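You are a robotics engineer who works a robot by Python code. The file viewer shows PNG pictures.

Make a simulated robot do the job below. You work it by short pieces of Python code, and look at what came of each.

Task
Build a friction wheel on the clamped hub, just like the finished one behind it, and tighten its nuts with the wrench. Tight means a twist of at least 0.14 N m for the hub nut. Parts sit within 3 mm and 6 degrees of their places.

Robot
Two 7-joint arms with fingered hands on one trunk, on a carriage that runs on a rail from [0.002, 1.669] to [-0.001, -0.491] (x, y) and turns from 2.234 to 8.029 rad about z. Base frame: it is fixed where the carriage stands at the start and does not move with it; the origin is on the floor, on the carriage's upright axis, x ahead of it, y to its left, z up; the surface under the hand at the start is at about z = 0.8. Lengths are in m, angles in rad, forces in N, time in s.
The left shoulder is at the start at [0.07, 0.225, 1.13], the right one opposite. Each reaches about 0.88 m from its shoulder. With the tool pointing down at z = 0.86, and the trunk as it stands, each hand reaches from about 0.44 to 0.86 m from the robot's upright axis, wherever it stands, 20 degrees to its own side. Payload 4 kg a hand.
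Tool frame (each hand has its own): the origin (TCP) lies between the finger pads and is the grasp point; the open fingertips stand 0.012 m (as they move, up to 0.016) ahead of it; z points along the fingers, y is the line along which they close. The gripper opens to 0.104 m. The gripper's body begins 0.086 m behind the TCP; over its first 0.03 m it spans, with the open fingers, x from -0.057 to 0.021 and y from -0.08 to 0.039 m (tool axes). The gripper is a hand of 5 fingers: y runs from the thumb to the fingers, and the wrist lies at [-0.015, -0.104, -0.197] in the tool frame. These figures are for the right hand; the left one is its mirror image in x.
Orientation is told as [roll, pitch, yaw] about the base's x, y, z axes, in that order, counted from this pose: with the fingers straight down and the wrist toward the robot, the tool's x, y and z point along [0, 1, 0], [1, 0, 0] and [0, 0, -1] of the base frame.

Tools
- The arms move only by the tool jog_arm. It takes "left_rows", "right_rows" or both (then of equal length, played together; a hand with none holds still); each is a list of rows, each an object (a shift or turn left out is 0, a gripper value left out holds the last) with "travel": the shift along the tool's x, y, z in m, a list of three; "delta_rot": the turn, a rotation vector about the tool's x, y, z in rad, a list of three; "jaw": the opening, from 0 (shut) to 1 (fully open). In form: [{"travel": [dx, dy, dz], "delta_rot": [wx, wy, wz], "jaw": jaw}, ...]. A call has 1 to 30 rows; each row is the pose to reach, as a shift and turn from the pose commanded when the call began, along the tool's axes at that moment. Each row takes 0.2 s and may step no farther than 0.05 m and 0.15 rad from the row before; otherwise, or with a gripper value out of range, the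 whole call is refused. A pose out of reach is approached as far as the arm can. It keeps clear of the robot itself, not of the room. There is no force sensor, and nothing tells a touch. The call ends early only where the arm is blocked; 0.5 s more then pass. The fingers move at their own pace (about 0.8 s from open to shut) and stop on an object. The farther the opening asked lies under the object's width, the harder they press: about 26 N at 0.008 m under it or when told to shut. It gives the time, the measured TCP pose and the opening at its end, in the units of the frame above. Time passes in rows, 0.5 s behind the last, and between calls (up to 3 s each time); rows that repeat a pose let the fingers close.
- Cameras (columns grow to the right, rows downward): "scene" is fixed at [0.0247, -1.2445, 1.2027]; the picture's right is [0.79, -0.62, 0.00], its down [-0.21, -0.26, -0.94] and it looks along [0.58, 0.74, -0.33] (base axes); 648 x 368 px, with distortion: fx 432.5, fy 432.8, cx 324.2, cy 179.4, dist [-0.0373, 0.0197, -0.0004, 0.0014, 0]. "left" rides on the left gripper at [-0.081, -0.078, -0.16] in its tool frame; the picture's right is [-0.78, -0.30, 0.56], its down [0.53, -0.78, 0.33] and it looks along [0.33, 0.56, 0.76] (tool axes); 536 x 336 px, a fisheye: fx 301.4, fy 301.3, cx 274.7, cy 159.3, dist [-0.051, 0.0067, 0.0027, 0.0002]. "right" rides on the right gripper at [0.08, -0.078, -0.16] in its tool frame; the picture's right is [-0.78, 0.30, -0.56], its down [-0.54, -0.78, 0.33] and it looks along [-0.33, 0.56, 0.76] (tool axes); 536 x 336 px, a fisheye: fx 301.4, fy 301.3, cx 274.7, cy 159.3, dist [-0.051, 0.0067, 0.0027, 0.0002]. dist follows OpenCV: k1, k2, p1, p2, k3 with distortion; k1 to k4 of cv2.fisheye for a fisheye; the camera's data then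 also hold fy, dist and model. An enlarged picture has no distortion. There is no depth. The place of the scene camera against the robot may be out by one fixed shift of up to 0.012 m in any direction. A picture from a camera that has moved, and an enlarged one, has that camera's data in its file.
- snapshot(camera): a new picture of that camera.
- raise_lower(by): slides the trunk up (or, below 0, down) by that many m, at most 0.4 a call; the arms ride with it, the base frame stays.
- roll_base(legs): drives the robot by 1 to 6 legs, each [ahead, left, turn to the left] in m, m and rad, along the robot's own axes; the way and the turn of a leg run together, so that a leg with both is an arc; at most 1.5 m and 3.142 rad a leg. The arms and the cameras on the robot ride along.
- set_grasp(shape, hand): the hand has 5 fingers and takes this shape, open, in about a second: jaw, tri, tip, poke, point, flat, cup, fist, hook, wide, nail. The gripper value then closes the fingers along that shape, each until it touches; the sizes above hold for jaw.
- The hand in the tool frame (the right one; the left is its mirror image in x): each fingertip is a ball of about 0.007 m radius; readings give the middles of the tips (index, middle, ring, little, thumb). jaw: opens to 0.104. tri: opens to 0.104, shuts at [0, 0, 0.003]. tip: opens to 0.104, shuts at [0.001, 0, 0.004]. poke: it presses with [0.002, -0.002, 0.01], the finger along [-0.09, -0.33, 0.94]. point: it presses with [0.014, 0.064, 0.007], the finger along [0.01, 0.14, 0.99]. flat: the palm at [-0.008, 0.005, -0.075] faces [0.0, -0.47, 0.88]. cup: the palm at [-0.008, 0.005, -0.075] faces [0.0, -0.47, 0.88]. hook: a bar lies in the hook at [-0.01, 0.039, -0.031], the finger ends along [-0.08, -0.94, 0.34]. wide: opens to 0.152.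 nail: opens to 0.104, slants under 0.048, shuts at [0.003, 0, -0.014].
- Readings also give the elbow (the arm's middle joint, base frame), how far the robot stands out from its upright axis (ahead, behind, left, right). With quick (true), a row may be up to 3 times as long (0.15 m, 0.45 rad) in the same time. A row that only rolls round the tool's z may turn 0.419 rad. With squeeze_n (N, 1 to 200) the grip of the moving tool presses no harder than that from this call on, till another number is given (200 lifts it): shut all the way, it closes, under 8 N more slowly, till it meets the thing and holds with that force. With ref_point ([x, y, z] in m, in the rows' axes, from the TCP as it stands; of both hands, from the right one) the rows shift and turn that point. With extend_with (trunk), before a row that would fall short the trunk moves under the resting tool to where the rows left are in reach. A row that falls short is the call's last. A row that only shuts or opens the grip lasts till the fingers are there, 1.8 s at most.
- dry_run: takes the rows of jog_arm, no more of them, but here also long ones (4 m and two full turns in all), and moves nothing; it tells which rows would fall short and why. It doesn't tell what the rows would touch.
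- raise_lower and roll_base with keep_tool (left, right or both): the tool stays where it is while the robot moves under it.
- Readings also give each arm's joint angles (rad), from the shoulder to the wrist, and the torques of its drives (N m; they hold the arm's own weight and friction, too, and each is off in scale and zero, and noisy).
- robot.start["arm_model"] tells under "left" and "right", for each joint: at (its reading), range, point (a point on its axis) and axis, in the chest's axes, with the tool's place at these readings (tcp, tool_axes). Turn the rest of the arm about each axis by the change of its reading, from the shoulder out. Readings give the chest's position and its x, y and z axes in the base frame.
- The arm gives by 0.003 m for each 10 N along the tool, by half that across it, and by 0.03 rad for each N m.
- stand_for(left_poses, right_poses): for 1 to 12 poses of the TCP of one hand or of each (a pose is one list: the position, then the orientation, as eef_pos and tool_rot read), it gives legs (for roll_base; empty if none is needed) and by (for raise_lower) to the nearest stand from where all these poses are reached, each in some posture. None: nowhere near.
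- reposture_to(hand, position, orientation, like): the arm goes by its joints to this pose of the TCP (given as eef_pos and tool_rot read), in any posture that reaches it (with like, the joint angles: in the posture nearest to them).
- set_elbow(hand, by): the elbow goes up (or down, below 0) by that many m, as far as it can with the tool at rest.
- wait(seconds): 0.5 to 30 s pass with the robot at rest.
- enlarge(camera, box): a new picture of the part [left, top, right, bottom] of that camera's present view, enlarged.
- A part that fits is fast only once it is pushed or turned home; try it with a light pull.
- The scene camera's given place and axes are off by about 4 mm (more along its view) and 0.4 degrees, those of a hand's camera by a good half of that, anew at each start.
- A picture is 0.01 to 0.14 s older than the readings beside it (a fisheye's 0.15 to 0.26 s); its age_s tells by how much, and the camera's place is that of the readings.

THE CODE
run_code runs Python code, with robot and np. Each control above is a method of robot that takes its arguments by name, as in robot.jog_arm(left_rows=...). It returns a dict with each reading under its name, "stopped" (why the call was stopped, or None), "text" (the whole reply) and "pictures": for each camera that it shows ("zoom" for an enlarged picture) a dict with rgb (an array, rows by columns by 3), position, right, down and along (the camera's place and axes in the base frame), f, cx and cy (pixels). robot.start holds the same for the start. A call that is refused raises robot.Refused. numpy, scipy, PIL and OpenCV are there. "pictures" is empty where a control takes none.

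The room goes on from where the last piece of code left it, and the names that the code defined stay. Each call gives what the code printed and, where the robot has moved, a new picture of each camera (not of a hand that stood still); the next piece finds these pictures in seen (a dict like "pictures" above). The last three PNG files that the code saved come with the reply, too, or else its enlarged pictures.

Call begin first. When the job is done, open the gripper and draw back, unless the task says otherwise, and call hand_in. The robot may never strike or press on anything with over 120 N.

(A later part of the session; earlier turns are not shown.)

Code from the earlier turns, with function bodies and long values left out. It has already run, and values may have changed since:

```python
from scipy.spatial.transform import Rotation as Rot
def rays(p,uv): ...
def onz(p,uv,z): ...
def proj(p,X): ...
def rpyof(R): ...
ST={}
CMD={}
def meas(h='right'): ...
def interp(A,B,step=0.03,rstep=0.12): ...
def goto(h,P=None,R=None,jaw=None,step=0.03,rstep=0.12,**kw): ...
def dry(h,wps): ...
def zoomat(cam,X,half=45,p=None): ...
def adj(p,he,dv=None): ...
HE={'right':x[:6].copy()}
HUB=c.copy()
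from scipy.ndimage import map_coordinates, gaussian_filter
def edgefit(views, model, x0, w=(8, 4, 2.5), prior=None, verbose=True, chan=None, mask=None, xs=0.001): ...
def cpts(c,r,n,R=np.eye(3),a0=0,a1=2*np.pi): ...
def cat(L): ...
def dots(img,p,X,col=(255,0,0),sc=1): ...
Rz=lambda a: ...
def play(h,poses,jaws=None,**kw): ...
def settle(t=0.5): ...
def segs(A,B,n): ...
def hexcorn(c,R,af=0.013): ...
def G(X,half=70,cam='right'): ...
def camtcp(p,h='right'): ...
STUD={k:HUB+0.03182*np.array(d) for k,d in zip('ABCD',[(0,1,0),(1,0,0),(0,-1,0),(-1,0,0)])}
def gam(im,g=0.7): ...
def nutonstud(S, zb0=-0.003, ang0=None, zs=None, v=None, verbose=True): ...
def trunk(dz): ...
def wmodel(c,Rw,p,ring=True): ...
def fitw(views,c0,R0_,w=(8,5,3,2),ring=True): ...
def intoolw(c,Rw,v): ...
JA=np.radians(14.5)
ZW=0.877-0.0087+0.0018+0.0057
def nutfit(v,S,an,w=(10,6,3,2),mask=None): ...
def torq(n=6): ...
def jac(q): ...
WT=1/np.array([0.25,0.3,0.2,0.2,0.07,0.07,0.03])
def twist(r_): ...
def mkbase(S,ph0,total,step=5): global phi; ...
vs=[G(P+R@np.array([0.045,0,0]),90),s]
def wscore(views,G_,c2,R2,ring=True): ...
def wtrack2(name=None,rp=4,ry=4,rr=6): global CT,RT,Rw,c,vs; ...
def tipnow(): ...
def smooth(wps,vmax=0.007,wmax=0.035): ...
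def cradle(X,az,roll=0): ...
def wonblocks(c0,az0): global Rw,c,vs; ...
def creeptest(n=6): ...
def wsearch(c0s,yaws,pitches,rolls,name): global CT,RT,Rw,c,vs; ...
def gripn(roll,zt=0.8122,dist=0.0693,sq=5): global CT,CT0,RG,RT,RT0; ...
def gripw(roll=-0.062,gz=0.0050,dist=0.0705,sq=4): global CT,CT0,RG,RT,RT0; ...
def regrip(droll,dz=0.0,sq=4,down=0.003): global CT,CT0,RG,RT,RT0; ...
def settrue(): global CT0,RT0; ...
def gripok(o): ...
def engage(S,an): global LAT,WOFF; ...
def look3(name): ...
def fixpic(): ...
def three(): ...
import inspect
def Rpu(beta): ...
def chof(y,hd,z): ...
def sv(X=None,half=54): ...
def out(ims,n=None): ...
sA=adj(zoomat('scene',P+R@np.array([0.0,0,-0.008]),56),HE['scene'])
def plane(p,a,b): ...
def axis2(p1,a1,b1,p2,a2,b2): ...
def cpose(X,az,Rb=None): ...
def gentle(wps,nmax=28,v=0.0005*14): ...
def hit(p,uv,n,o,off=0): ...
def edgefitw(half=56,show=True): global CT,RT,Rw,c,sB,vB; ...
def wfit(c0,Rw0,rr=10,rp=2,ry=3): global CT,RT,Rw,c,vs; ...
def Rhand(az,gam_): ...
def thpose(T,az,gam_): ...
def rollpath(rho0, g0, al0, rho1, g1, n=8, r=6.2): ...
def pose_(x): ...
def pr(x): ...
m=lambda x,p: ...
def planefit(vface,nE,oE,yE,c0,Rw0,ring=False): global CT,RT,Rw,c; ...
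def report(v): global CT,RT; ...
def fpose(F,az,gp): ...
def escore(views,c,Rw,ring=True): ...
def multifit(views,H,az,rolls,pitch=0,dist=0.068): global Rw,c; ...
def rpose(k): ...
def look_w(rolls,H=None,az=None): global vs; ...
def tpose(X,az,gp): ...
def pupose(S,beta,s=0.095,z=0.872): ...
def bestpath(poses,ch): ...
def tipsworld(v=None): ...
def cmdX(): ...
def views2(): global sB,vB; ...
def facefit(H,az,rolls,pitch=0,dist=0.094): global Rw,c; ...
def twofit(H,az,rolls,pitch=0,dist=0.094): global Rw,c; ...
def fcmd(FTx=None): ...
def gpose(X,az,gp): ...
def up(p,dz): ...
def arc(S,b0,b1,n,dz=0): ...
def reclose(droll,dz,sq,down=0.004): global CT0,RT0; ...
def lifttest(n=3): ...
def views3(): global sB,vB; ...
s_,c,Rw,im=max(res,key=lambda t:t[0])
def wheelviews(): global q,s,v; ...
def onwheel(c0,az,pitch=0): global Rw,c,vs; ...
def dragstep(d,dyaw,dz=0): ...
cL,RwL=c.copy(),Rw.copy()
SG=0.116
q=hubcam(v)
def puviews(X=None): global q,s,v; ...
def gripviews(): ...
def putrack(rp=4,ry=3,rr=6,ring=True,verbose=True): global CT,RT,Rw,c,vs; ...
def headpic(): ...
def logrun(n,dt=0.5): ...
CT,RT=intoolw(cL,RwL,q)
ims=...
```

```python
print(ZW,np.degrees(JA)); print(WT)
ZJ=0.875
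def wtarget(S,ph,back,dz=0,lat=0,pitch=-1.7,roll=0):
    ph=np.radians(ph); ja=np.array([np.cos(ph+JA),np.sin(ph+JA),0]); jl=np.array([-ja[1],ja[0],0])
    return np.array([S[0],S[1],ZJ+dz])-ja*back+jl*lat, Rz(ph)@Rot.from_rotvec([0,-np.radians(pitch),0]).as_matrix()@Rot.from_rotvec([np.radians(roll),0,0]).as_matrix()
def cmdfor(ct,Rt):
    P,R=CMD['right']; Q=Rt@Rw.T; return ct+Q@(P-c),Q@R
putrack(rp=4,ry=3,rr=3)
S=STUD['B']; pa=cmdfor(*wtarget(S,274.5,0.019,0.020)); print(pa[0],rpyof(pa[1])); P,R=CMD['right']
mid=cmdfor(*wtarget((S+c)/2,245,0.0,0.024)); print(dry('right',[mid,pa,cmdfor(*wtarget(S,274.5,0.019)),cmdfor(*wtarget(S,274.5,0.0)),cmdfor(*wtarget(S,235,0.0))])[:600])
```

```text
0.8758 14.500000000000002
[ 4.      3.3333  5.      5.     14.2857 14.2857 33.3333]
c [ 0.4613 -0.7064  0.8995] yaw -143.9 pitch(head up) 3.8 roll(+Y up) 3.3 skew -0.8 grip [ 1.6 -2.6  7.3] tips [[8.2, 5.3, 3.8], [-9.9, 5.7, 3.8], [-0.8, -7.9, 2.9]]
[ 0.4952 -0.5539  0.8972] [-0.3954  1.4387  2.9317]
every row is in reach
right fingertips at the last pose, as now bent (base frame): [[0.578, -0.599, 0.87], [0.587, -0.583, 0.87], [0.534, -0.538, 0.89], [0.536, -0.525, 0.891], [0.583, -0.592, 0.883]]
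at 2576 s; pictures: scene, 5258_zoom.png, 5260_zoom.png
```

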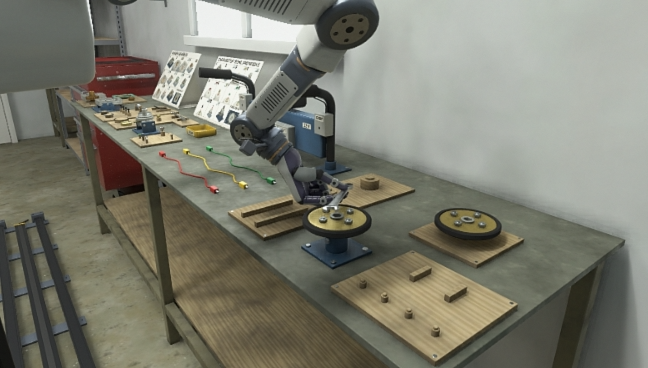

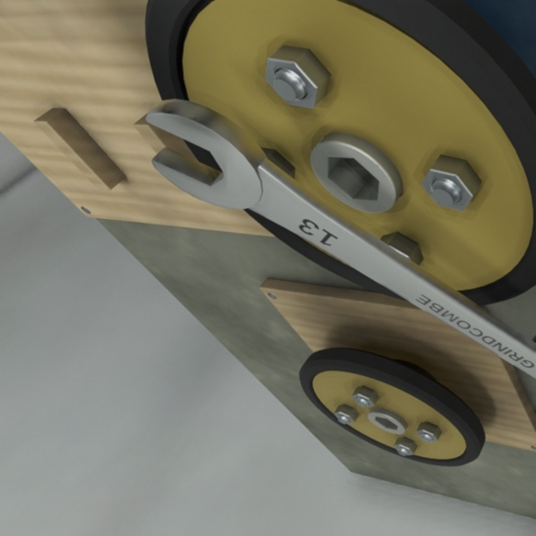

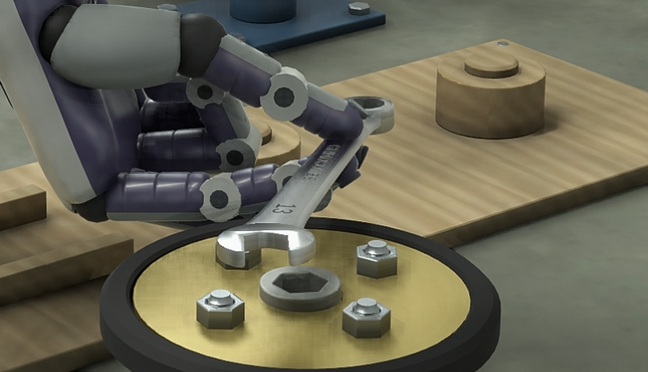

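```python
print('ped',onz(sA,(172/2,410/2),0.8435))
def swing(wps,step=0.01,rstep=0.06):
    ps=[];cur=CMD['right']
    for w_ in wps: ps+=interp(cur,w_,step,rstep); cur=w_
    play('right',ps); settle()
swing([mid,pa]); ims=putrack(rp=4,ry=3,rr=3); z_,a_,im=nutonstud(S); print(out(ims+[im]))
```

```text
ped [ 0.6032 -0.514   0.8435]
c [ 0.5085 -0.6719  0.8958] yaw -86.1 pitch(head up) -0.7 roll(+Y up) -0.4 skew -0.6 grip [ 1.7 -1.1  8.4] tips [[8.2, 5.3, 3.8], [-9.9, 5.7, 3.8], [-0.8, -7.9, 2.9]]
nut bottom -8.84 mm, angle 18.9, lateral -0.02, score 2.40
p76.png
at 2581 s; pictures: scene, right, p76.png
```

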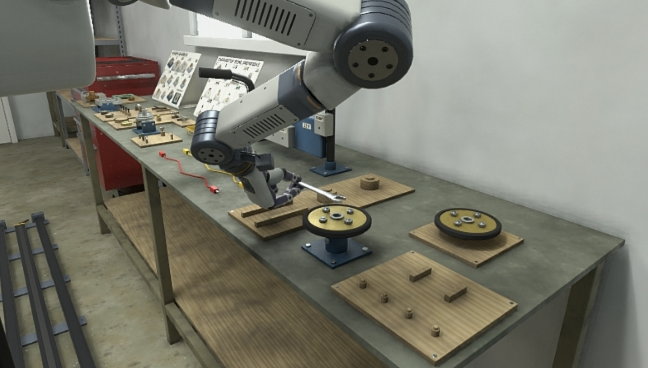

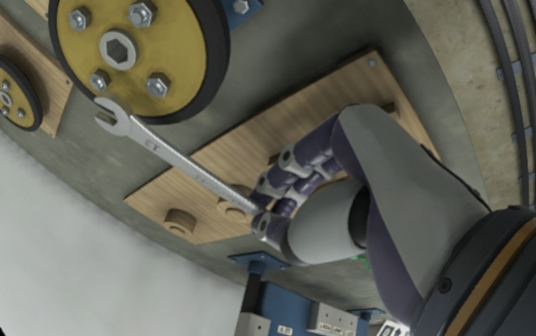

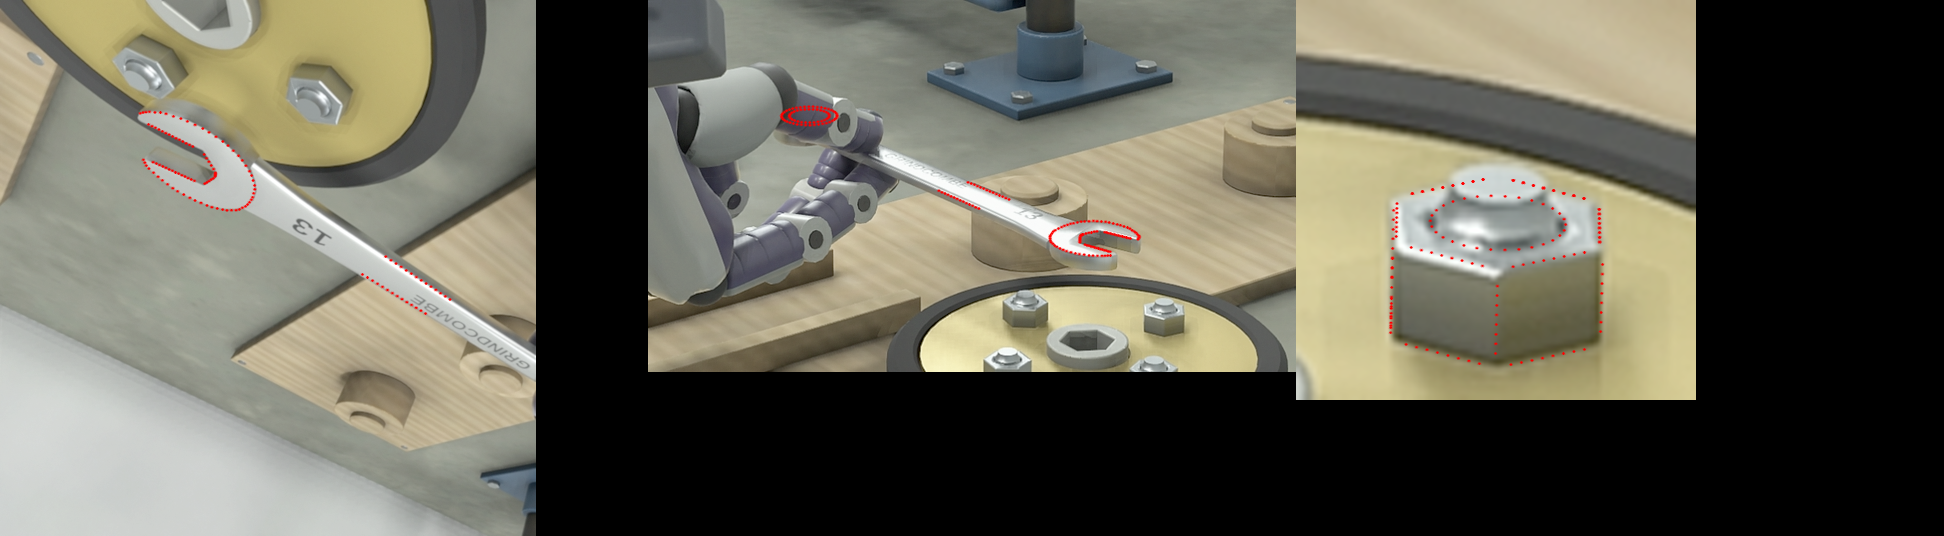

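```python
def pucheck(S,an,rp=4,ry=3,rr=3,verbose=True):
    global c,Rw,CT,RT,vs
    P,R=meas(); vn=G(S,45); sh,a_,pts=nutfit(vn,S,np.radians(an))
    c0=P+R@CT; Rw0=R@RT; v=dict(G(c0-Rw0[:,0]*0.03,80)); v['position']=v['position']-sh; vn=dict(vn); vn['position']=vn['position']-sh
    vs=[v,adj(zoomat('scene',c0-Rw0[:,0]*0.03,40),HE['scene'])]
    Pc,Rc_=camtcp(v); c0=Pc+Rc_@CT; Rw0=Rc_@RT; piv=c0+Rw0@np.array([-SG,-0.0026,-0.003])
    GG=[np.gradient(gaussian_filter(p['rgb'].astype(float),(2,2,0)),axis=(0,1)) for p in vs]; bst=[]
    for a in np.arange(-rp,rp+.1,0.5):
        for b in np.arange(-ry,ry+.1,0.5):
            for dx in (-0.002,0,0.002):
                Q=Rw0@Rot.from_rotvec(np.radians([0,a,b])).as_matrix()@Rw0.T; c2=piv+Q@(c0-piv)+Rw0[:,0]*dx; sc=0
                for p,(gy,gx) in zip(vs,GG):
                    X,Xn=wmodel(c2,Q@Rw0,p,False); uv=proj(p,X); t=proj(p,Xn)-uv; t/=np.linalg.norm(t,axis=1,keepdims=True)+1e-9
                    i=np.clip(uv[:,1].round().astype(int),0,gx.shape[0]-1); j=np.clip(uv[:,0].round().astype(int),0,gx.shape[1]-1)
                    sc+=np.sqrt(np.minimum(np.linalg.norm(gx[i,j]*t[:,1:2]-gy[i,j]*t[:,0:1],axis=-1),10)).mean()
                bst.append((sc,c2,Q@Rw0))
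    bst.sort(key=lambda t:-t[0]); res=[]
    for _,c2,R2 in bst[:5]+[(0,c0,Rw0)]:
        c1,R1,ims,d=fitw(vs,c2,R2,w=(8,5,3,2),ring=False); res.append((sum(escore(vs,c1,R1,False))-abs(d)*100,c1,R1,ims,d))
    sc,c,Rw,ims,d=max(res,key=lambda t:t[0]); CT,RT=intoolw(c,Rw,v)
    ph=np.arctan2(Rw[1,0],Rw[0,0]); ja=np.array([np.cos(ph+JA),np.sin(ph+JA),0]); jl=np.array([-ja[1],ja[0],0])
    o=dict(back=-(c-S)@ja,lat=(c-S)@jl,z=c[2]-ZJ,ph=np.degrees(ph)%360,an=np.degrees(a_)%60,pitch=np.degrees(np.arcsin(Rw[2,0])),roll=np.degrees(np.arcsin(Rw[2,1])),ja=ja,jl=jl,sc=sc,grip=CT+RT@np.array([-SG,-0.0026,-0.003]),yaw=np.degrees(np.arctan2(RT[2,0],RT[0,0])))
    o['ims']=[dots(dots(gam(vn['rgb']),vn,wmodel(c,Rw,vn,False)[0]),vn,pts-sh,(0,0,255)),ims[1]]
    if verbose: print('back %.2f lat %.2f z %.2f | phi %.1f nut %.1f pitch %.1f roll %.1f | sc %.1f skew %.1f sh %s grip %s yaw-in-hand %.1f'%(o['back']*1e3,o['lat']*1e3,o['z']*1e3,o['ph'],o['an'],o['pitch'],o['roll'],sc,d*1e3,(sh[:2]*1e3).round(1),(o['grip']*1e3).round(1),o['yaw']))
    return o
trunk(0.02); swing([cmdfor(*wtarget(S,274.5,0.019,-0.008)) if False else (CMD['right'][0]+[0,0,-0.028],CMD['right'][1])])
o=pucheck(S,19); print(out(o['ims']))
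```

```text
back 20.69 lat -5.63 z 12.21 | phi 273.7 nut 21.4 pitch -0.0 roll 0.3 | sc 9.7 skew 0.6 sh [ 5.  -0.8] grip [ 2.7  0.8 11.8] yaw-in-hand -7.3
p77.png
at 2584 s; pictures: scene, right, left, p77.png
```

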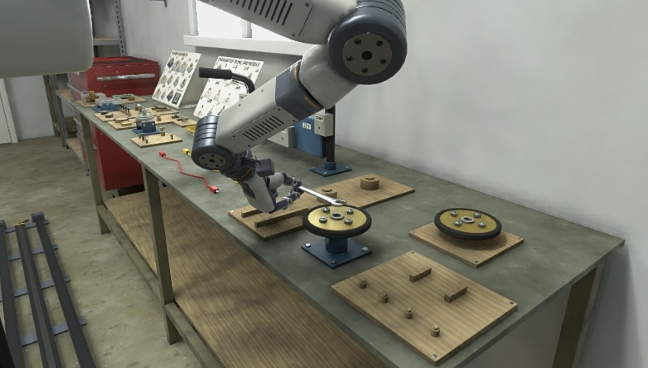

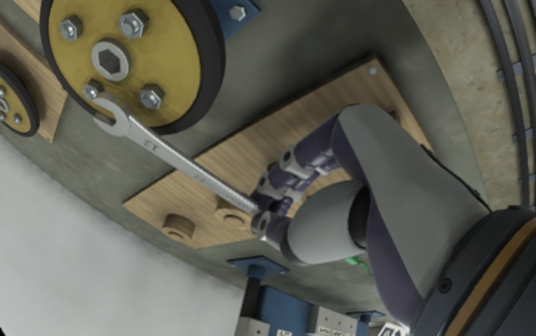

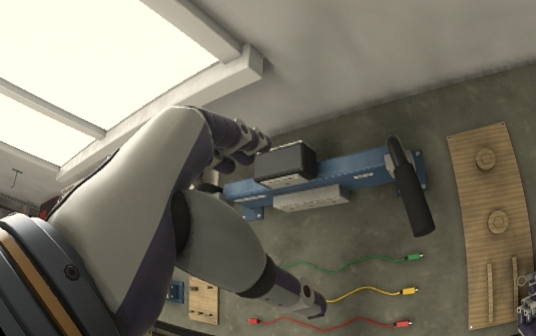

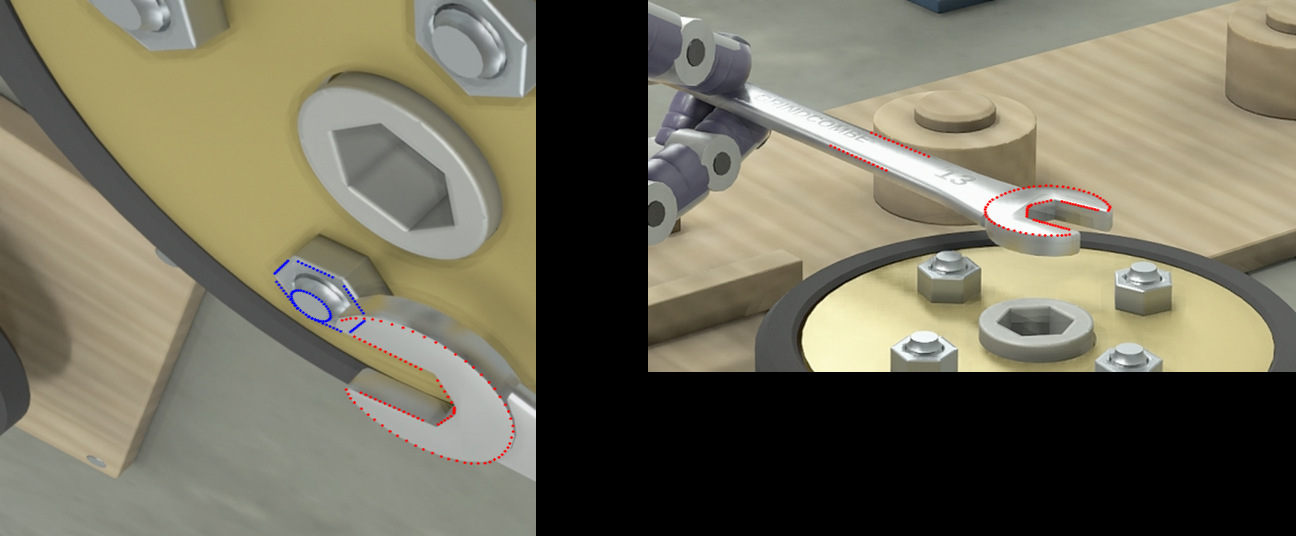

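```python
src=inspect.getsource(pucheck).replace("sh,a_,pts=nutfit(vn,S,np.radians(an))","sh,a_,pts=nutfit(vn,S,np.radians(an)); sh0=sh.copy(); r_=S-vn['position']; r_/=np.linalg.norm(r_); sh=sh-(sh@r_)*r_").replace("vn,pts-sh,","vn,pts-sh0,").replace("sh[:2]*1e3","sh*1e3")
exec(src); PUSRC=src
o=pucheck(S,19,rp=2,ry=2)
swing([cmdfor(*wtarget(S,274.0,0.019,0.003))],step=0.003); o=pucheck(S,19); print(out(o['ims']))
```

```text
back 20.42 lat -5.79 z 12.37 | phi 274.6 nut 21.2 pitch -0.6 roll -0.5 | sc 9.4 skew 0.6 sh [ 1.4 -0.3  2.3] grip [ 1.6 -2.1  5.6] yaw-in-hand -6.3
back 18.36 lat -0.50 z 6.08 | phi 273.6 nut 21.7 pitch -1.0 roll 0.5 | sc 9.9 skew 0.5 sh [ 0.7 -0.3  1.2] grip [ 2.  -2.2  5.7] yaw-in-hand -6.7
p78.png
at 2585 s; pictures: scene, right, p78.png
```

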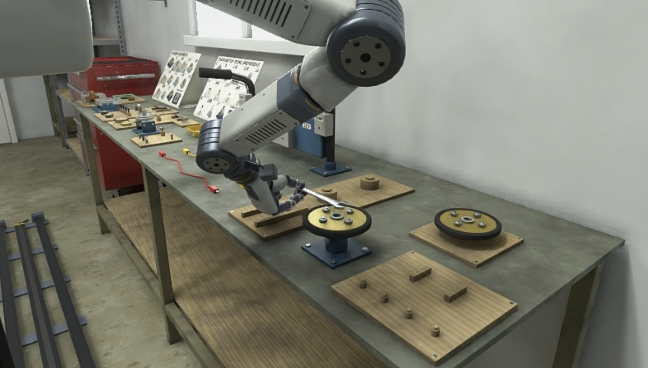

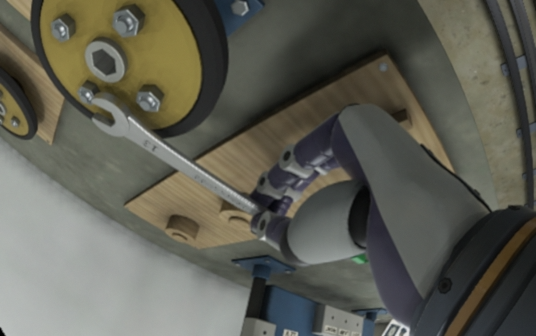

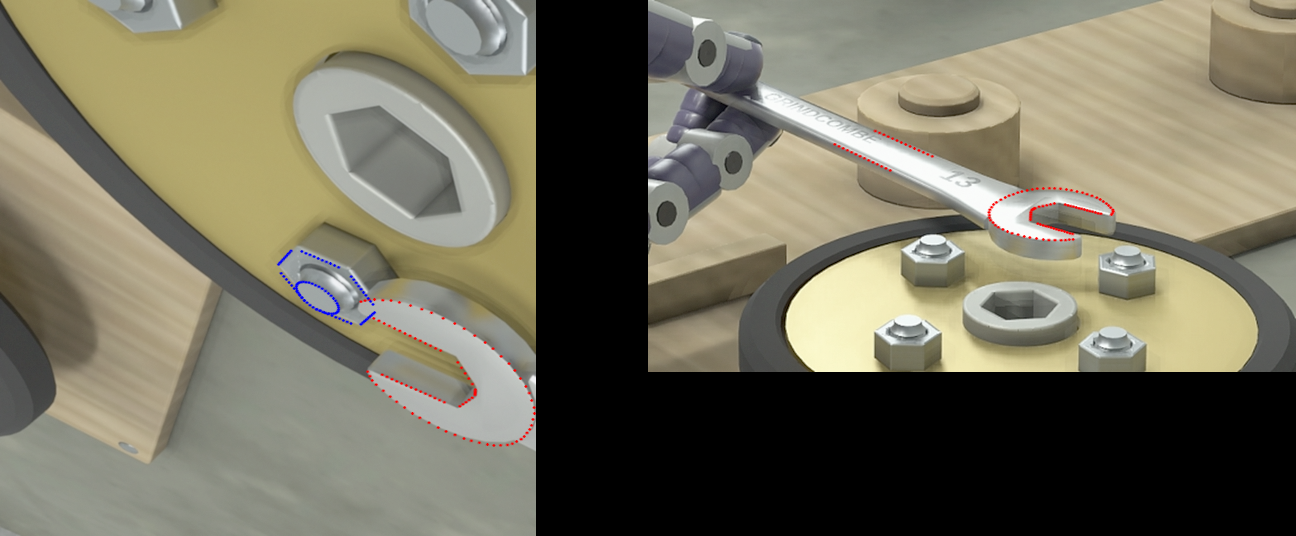

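```python
def pitchhand(deg):
    P,R=CMD['right']; g=P+R@np.array([0.001,-0.002,0.005]); ax=R@RT[:,1]; ax[2]=0; ax/=np.linalg.norm(ax); Q=Rot.from_rotvec(-ax*np.radians(deg)).as_matrix(); return g+Q@(P-g),Q@R
def shift(d,step=0.0015):
    P,R=CMD['right']; goto('right',P+d,R,step=step); settle()
trunk(-0.0048); swing([pitchhand(-2.0)],rstep=0.01); o=pucheck(S,19)
shift(o['ja']*(o['back']-0.0155)-o['jl']*o['lat']*0.7); o=pucheck(S,19); print(out(o['ims']))
```

```text
back 18.50 lat 2.56 z -1.36 | phi 275.3 nut 26.0 pitch -2.3 roll 0.2 | sc 10.3 skew 0.4 sh [ 1.2 -0.5  2.2] grip [ 1.1 -2.4  5.5] yaw-in-hand -5.1
back 14.83 lat 0.28 z -1.27 | phi 274.0 nut 11.6 pitch -2.1 roll 0.3 | sc 10.3 skew 0.3 sh [1.2 0.6 2. ] grip [ 1.3 -1.8  6.9] yaw-in-hand -6.4
p79.png
at 2589 s; pictures: scene, right, left, p79.png
```

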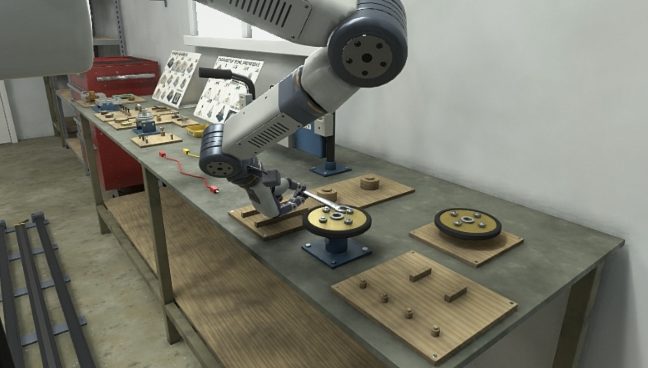

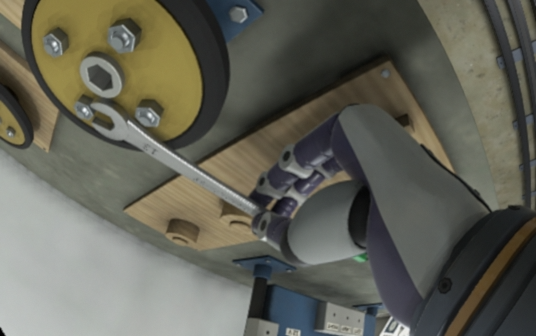

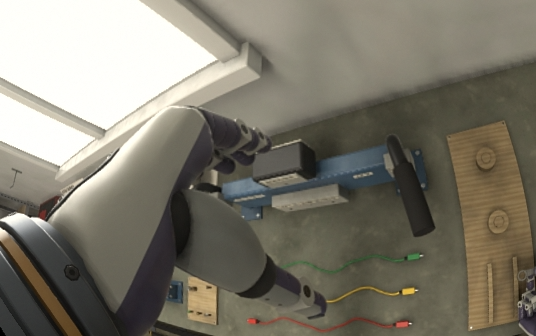

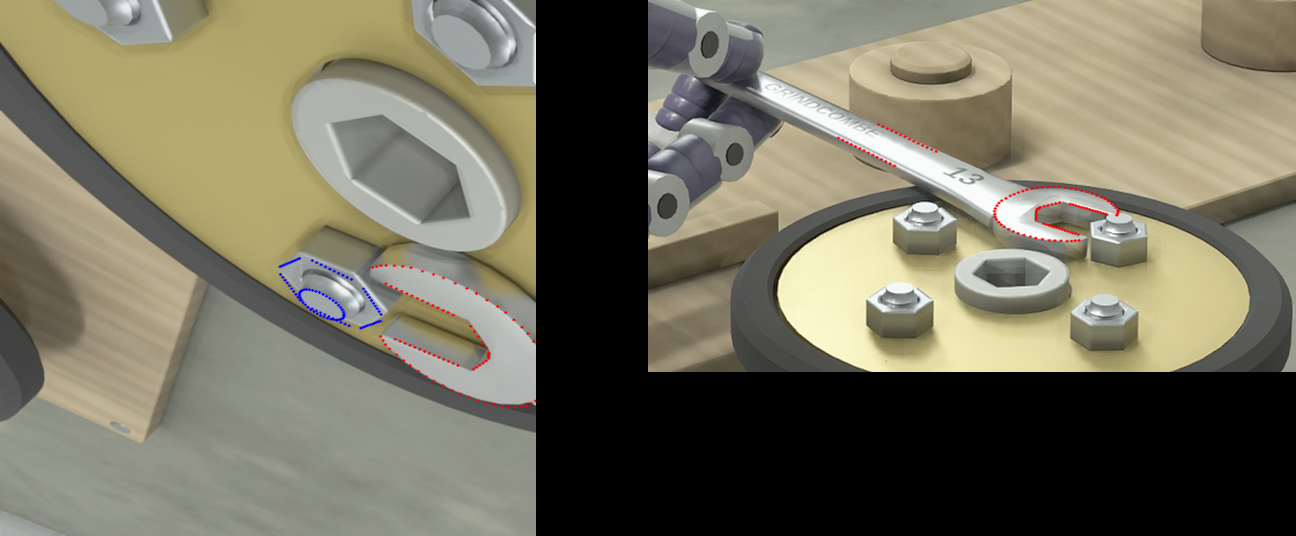

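```python
def nutfit2(v,S,an):
    def m(x,p):
        c_=S+[x[0],x[1],0]; C=hexcorn(c_+[0,0,-0.0023],Rz(an),0.0128)
        return cat([segs(C[i],C[(i+1)%6],10) for i in range(6)]+[cpts(c_,0.003,40)]+[cpts(HUB+[x[0],x[1],-0.005],0.0125,60)])
    im=gaussian_filter(v['rgb'].astype(float),(1.5,1.5,0)); gy,gx=np.gradient(im,axis=(0,1)); sh=np.arange(-40,41,2)
    X,Xn=m([0,0],v); uv=proj(v,X); t=proj(v,Xn)-uv; t/=np.linalg.norm(t,axis=1,keepdims=True)
    i=np.clip(uv[:,1].round().astype(int)[None,None]+sh[:,None,None],0,535); j=np.clip(uv[:,0].round().astype(int)[None,None]+sh[None,:,None],0,535); i,j=np.broadcast_arrays(i,j)
    g=np.linalg.norm(gx[i,j]*t[:,1:2]-gy[i,j]*t[:,0:1],axis=-1); s_=np.sqrt(np.minimum(g,10)).mean(-1); k=np.unravel_index(s_.argmax(),s_.shape)
    r_=S-v['position']; r_/=np.linalg.norm(r_); e1=np.cross(r_,[0,0,1.]); e1/=np.linalg.norm(e1); e2=np.cross(r_,e1)
    d=rays(v,proj(v,S)[0]+[sh[k[1]],sh[k[0]]])[0]; D=v['position']+d*np.linalg.norm(S-v['position'])-S
    m2=lambda x,p:tuple(a+e1*x[0]+e2*x[1] for a in m([0,0],p))
    x=edgefit([v],m2,[D@e1,D@e2],w=(4,3,2),verbose=False,xs=[1e-3,1e-3])
    return e1*x[0]+e2*x[1],an,m2(x,v)[0]
PUSRC=PUSRC.replace("nutfit(vn","nutfit2(vn"); exec(PUSRC)
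o=pucheck(S,19,rp=1,ry=1); ims=o['ims']
shift(o['ja']*0.0055-o['jl']*o['lat']*0.5); o=pucheck(S,19,rp=1,ry=2); ims+=o['ims']; print(out(ims,2))
```

```text
back 14.84 lat 0.41 z -1.27 | phi 274.1 nut 19.0 pitch -2.2 roll 0.3 | sc 10.3 skew 0.3 sh [1.2 0.5 2. ] grip [ 1.3 -1.9  6.6] yaw-in-hand -6.3
back 10.35 lat -0.48 z -1.08 | phi 274.2 nut 19.0 pitch -2.8 roll 0.2 | sc 10.2 skew 0.1 sh [ 1.3 -0.5  2.4] grip [ 0.9 -2.7  5. ] yaw-in-hand -6.1
p80.png
at 2591 s; pictures: scene, right, p80.png
```

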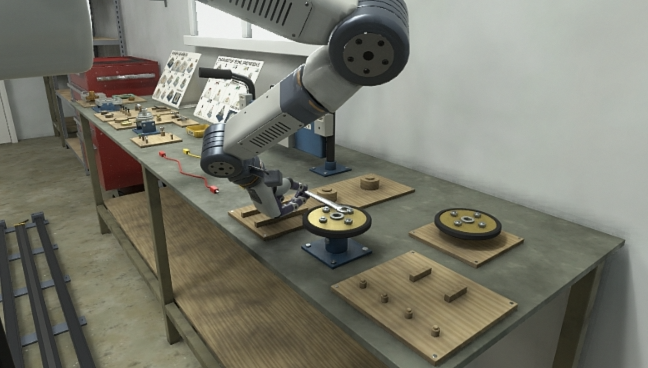

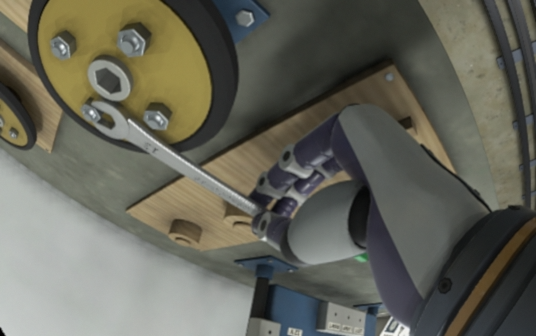

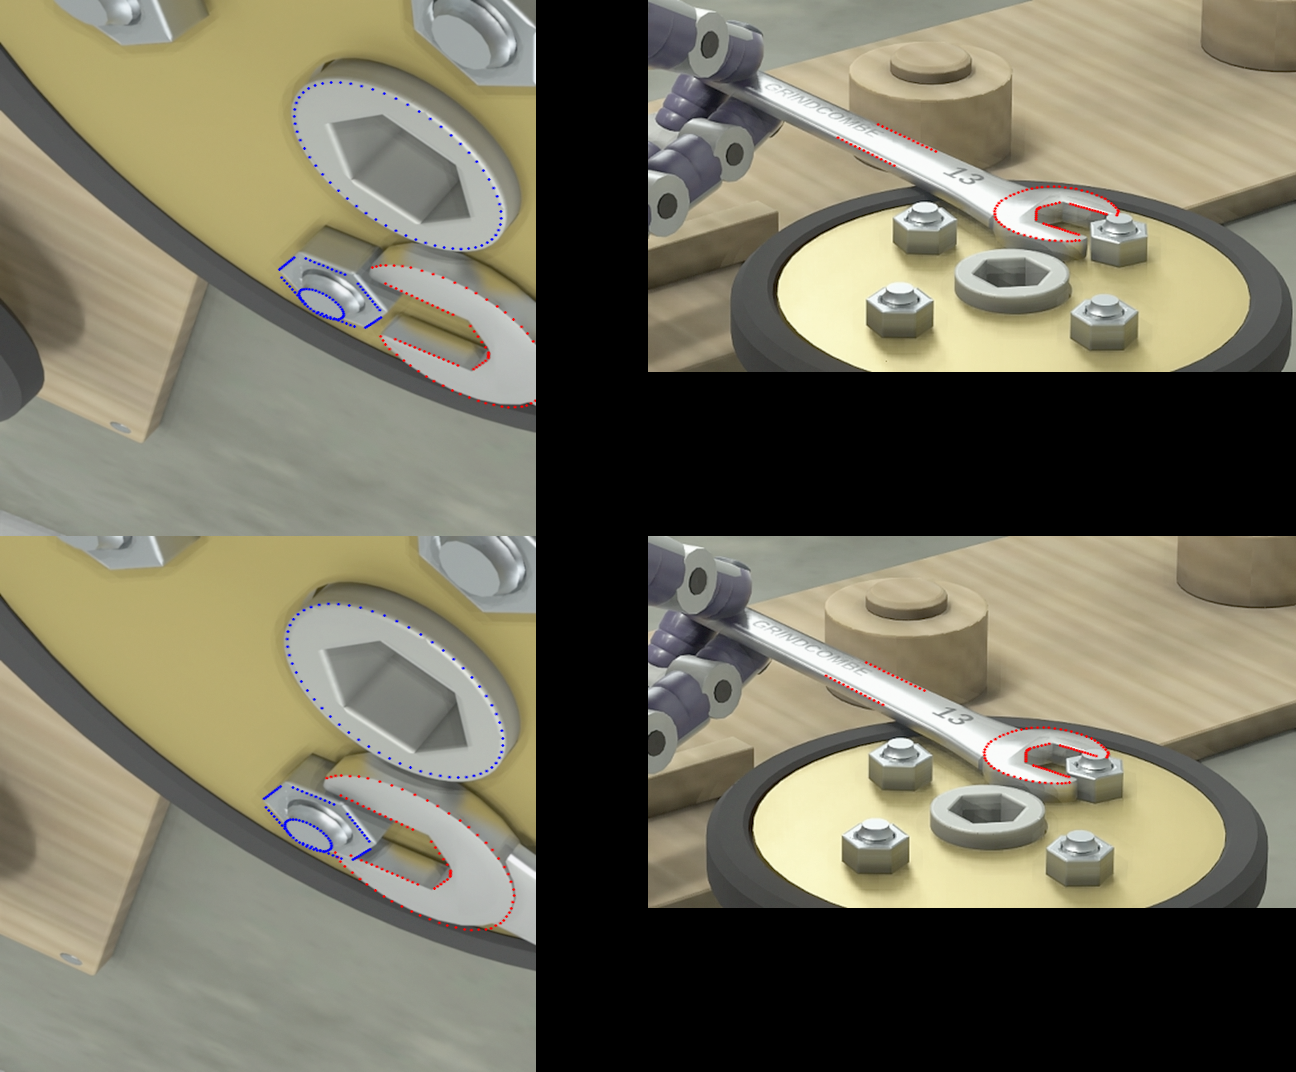

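```python
def puturn(S,d,back_err=0.0,dz=0.0):
    P,R=CMD['right']; Pc,Rc_=camtcp(vs[0]); piv=P+(S-Pc); ph=np.arctan2(Rw[1,0],Rw[0,0]); n=max(1,int(np.ceil(abs(d)/1.5))); ps=[]
    for k in range(1,n+1):
        Q=Rz(np.radians(d)*k/n); a=ph+JA+np.radians(d)*k/n; ps.append((piv+Q@(P-piv)+(np.array([np.cos(a),np.sin(a),0])*back_err+[0,0,dz])*k/n,Q@R))
    play('right',ps); settle(); return ps
def purec(S,an,ps):
    tau,q=torq(4); o=pucheck(S,an,rp=1.5,ry=2); o.update(tau=tau,q=q,J=jac(q),ps=ps,cmd=CMD['right'],tips=np.array(ST['right_fingertips'])[[0,1,4]]); PREC.append(o); print('   tau',tau.round(2),(o['tips']*1e3).round(1).tolist()); return o
PREC=[]
shift(o['ja']*(o['back']-0.0008)); o=purec(S,19,[CMD['right']]); ims=o['ims']
if o['back']<0.0025:
    for k in range(2):
        ps=puturn(S,-7,np.clip(o['back']-0.0006,-0.001,0.001)); an=min(19,(o['ph']-7+14.5-90+7)%60 if k else 19); o=purec(S,an,ps)
    ims+=o['ims']
print(out(ims,2))
```

```text
back 0.97 lat -0.07 z -1.45 | phi 273.7 nut 19.0 pitch -1.9 roll 0.3 | sc 9.8 skew 0.2 sh [ 0.8 -0.8  1.4] grip [ 1.2 -1.6  7.4] yaw-in-hand -6.8
   tau [ 9.16  3.19  3.52  3.84 -0.8  -0.44 -0.11] [[8.1, 4.2, 3.6], [-10.4, 5.5, 3.9], [-0.8, -7.7, 2.0]]
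back 0.31 lat -0.02 z -1.15 | phi 266.6 nut 19.0 pitch -1.4 roll -0.1 | sc 9.9 skew -0.1 sh [ 1.4 -0.5  2.6] grip [ 0.9 -2.   7.2] yaw-in-hand -6.7
   tau [ 9.91  4.07  3.81  2.62 -0.65 -0.82 -0.03] [[8.1, 4.2, 3.6], [-10.9, 6.2, 3.4], [-0.5, -8.1, 2.3]]
back 0.33 lat -0.09 z -1.50 | phi 259.8 nut 11.1 pitch -2.2 roll -0.5 | sc 9.6 skew 0.2 sh [ 0.9 -0.9  1.9] grip [ 1.3 -1.7  6.9] yaw-in-hand -6.5
   tau [10.93  2.97  4.43  2.58 -0.96 -0.62 -0.1 ] [[8.1, 4.2, 3.6], [-10.9, 6.2, 3.4], [-0.5, -8.1, 2.3]]
p81.png
at 2604 s; pictures: scene, right, p81.png
```

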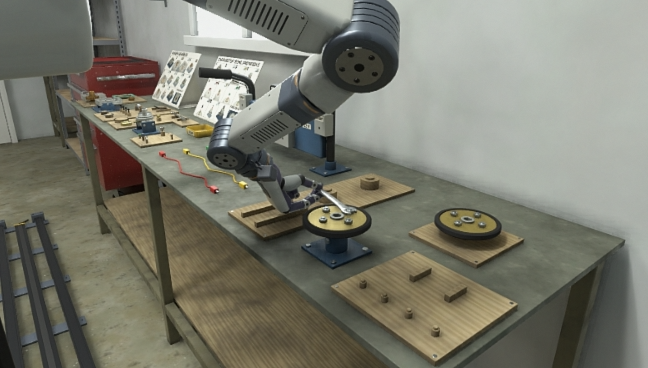

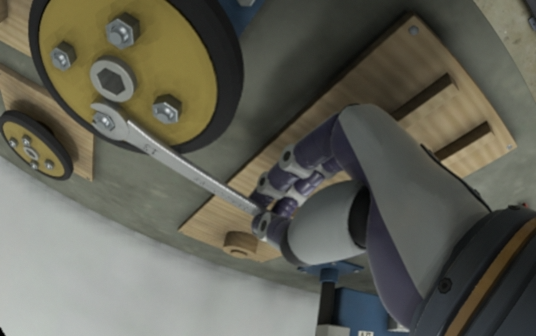

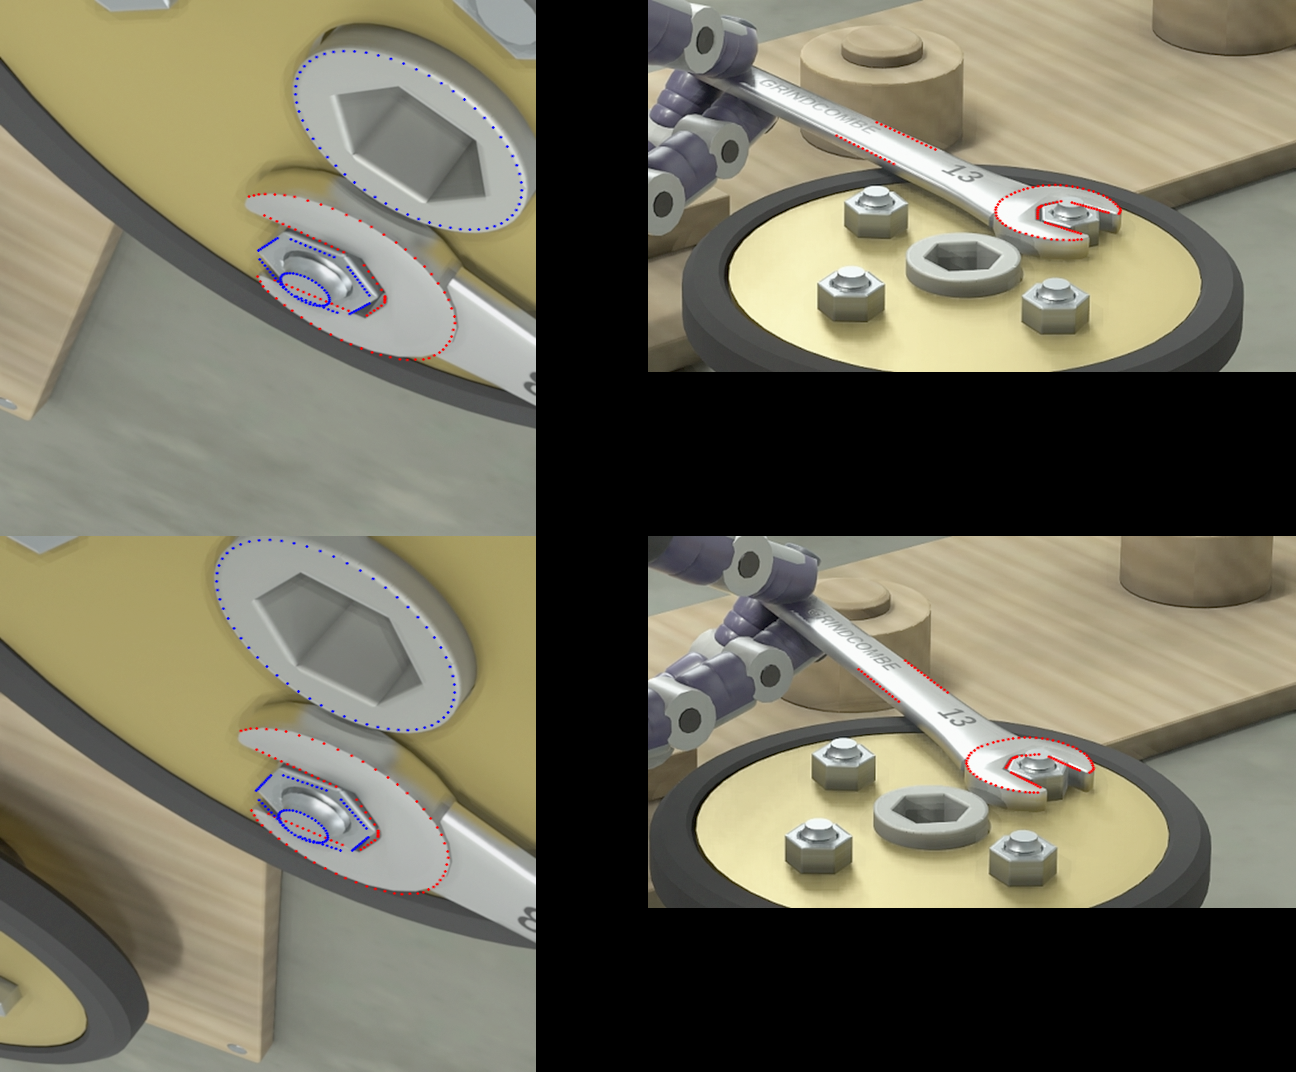

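```python
def turnsteps(S,n,d=-7):
    global o
    for k in range(n):
        ps=puturn(S,d,np.clip(o['back']-0.0006,-0.001,0.001)); o=purec(S,(o['ph']+d+14.5-90+7)%60,ps)
        if o['back']>0.003 or o['z']>0.001 or not 0.002<o['grip'][2]<0.0095: print('CHECK'); break
turnsteps(S,3); print(out(o['ims']+gripviews(),2))
```

```text
back 0.33 lat -0.15 z -1.52 | phi 252.7 nut 4.3 pitch -1.9 roll -0.4 | sc 9.6 skew 0.3 sh [ 1.  -1.3  2.4] grip [ 1.3 -0.9  8.9] yaw-in-hand -6.9
   tau [11.34  3.25  4.32  2.18 -0.81 -0.85 -0.1 ] [[8.1, 4.2, 3.6], [-10.9, 6.2, 3.4], [-0.5, -8.1, 2.3]]
back 0.47 lat -0.09 z -1.48 | phi 245.8 nut 57.2 pitch -1.8 roll -0.4 | sc 9.5 skew 0.2 sh [ 1.3 -0.3  2.3] grip [ 1.4 -1.4  7.4] yaw-in-hand -6.5
   tau [12.89  1.07  5.07  2.4  -1.47 -0.17 -0.32] [[8.1, 4.2, 3.6], [-10.9, 6.2, 3.4], [-0.5, -8.1, 2.3]]
back -1.49 lat 4.93 z -1.91 | phi 240.1 nut 50.3 pitch -2.2 roll 0.8 | sc 8.4 skew -0.3 sh [0.4 0.2 0.4] grip [ 1.6 -1.3  8.8] yaw-in-hand -5.2
   tau [13.25  1.37  5.49  1.93 -1.4  -0.21 -0.24] [[8.1, 4.2, 3.6], [-10.9, 6.2, 3.4], [-0.5, -8.1, 2.3]]
p82.png
at 2616 s; pictures: scene, right, p82.png
```

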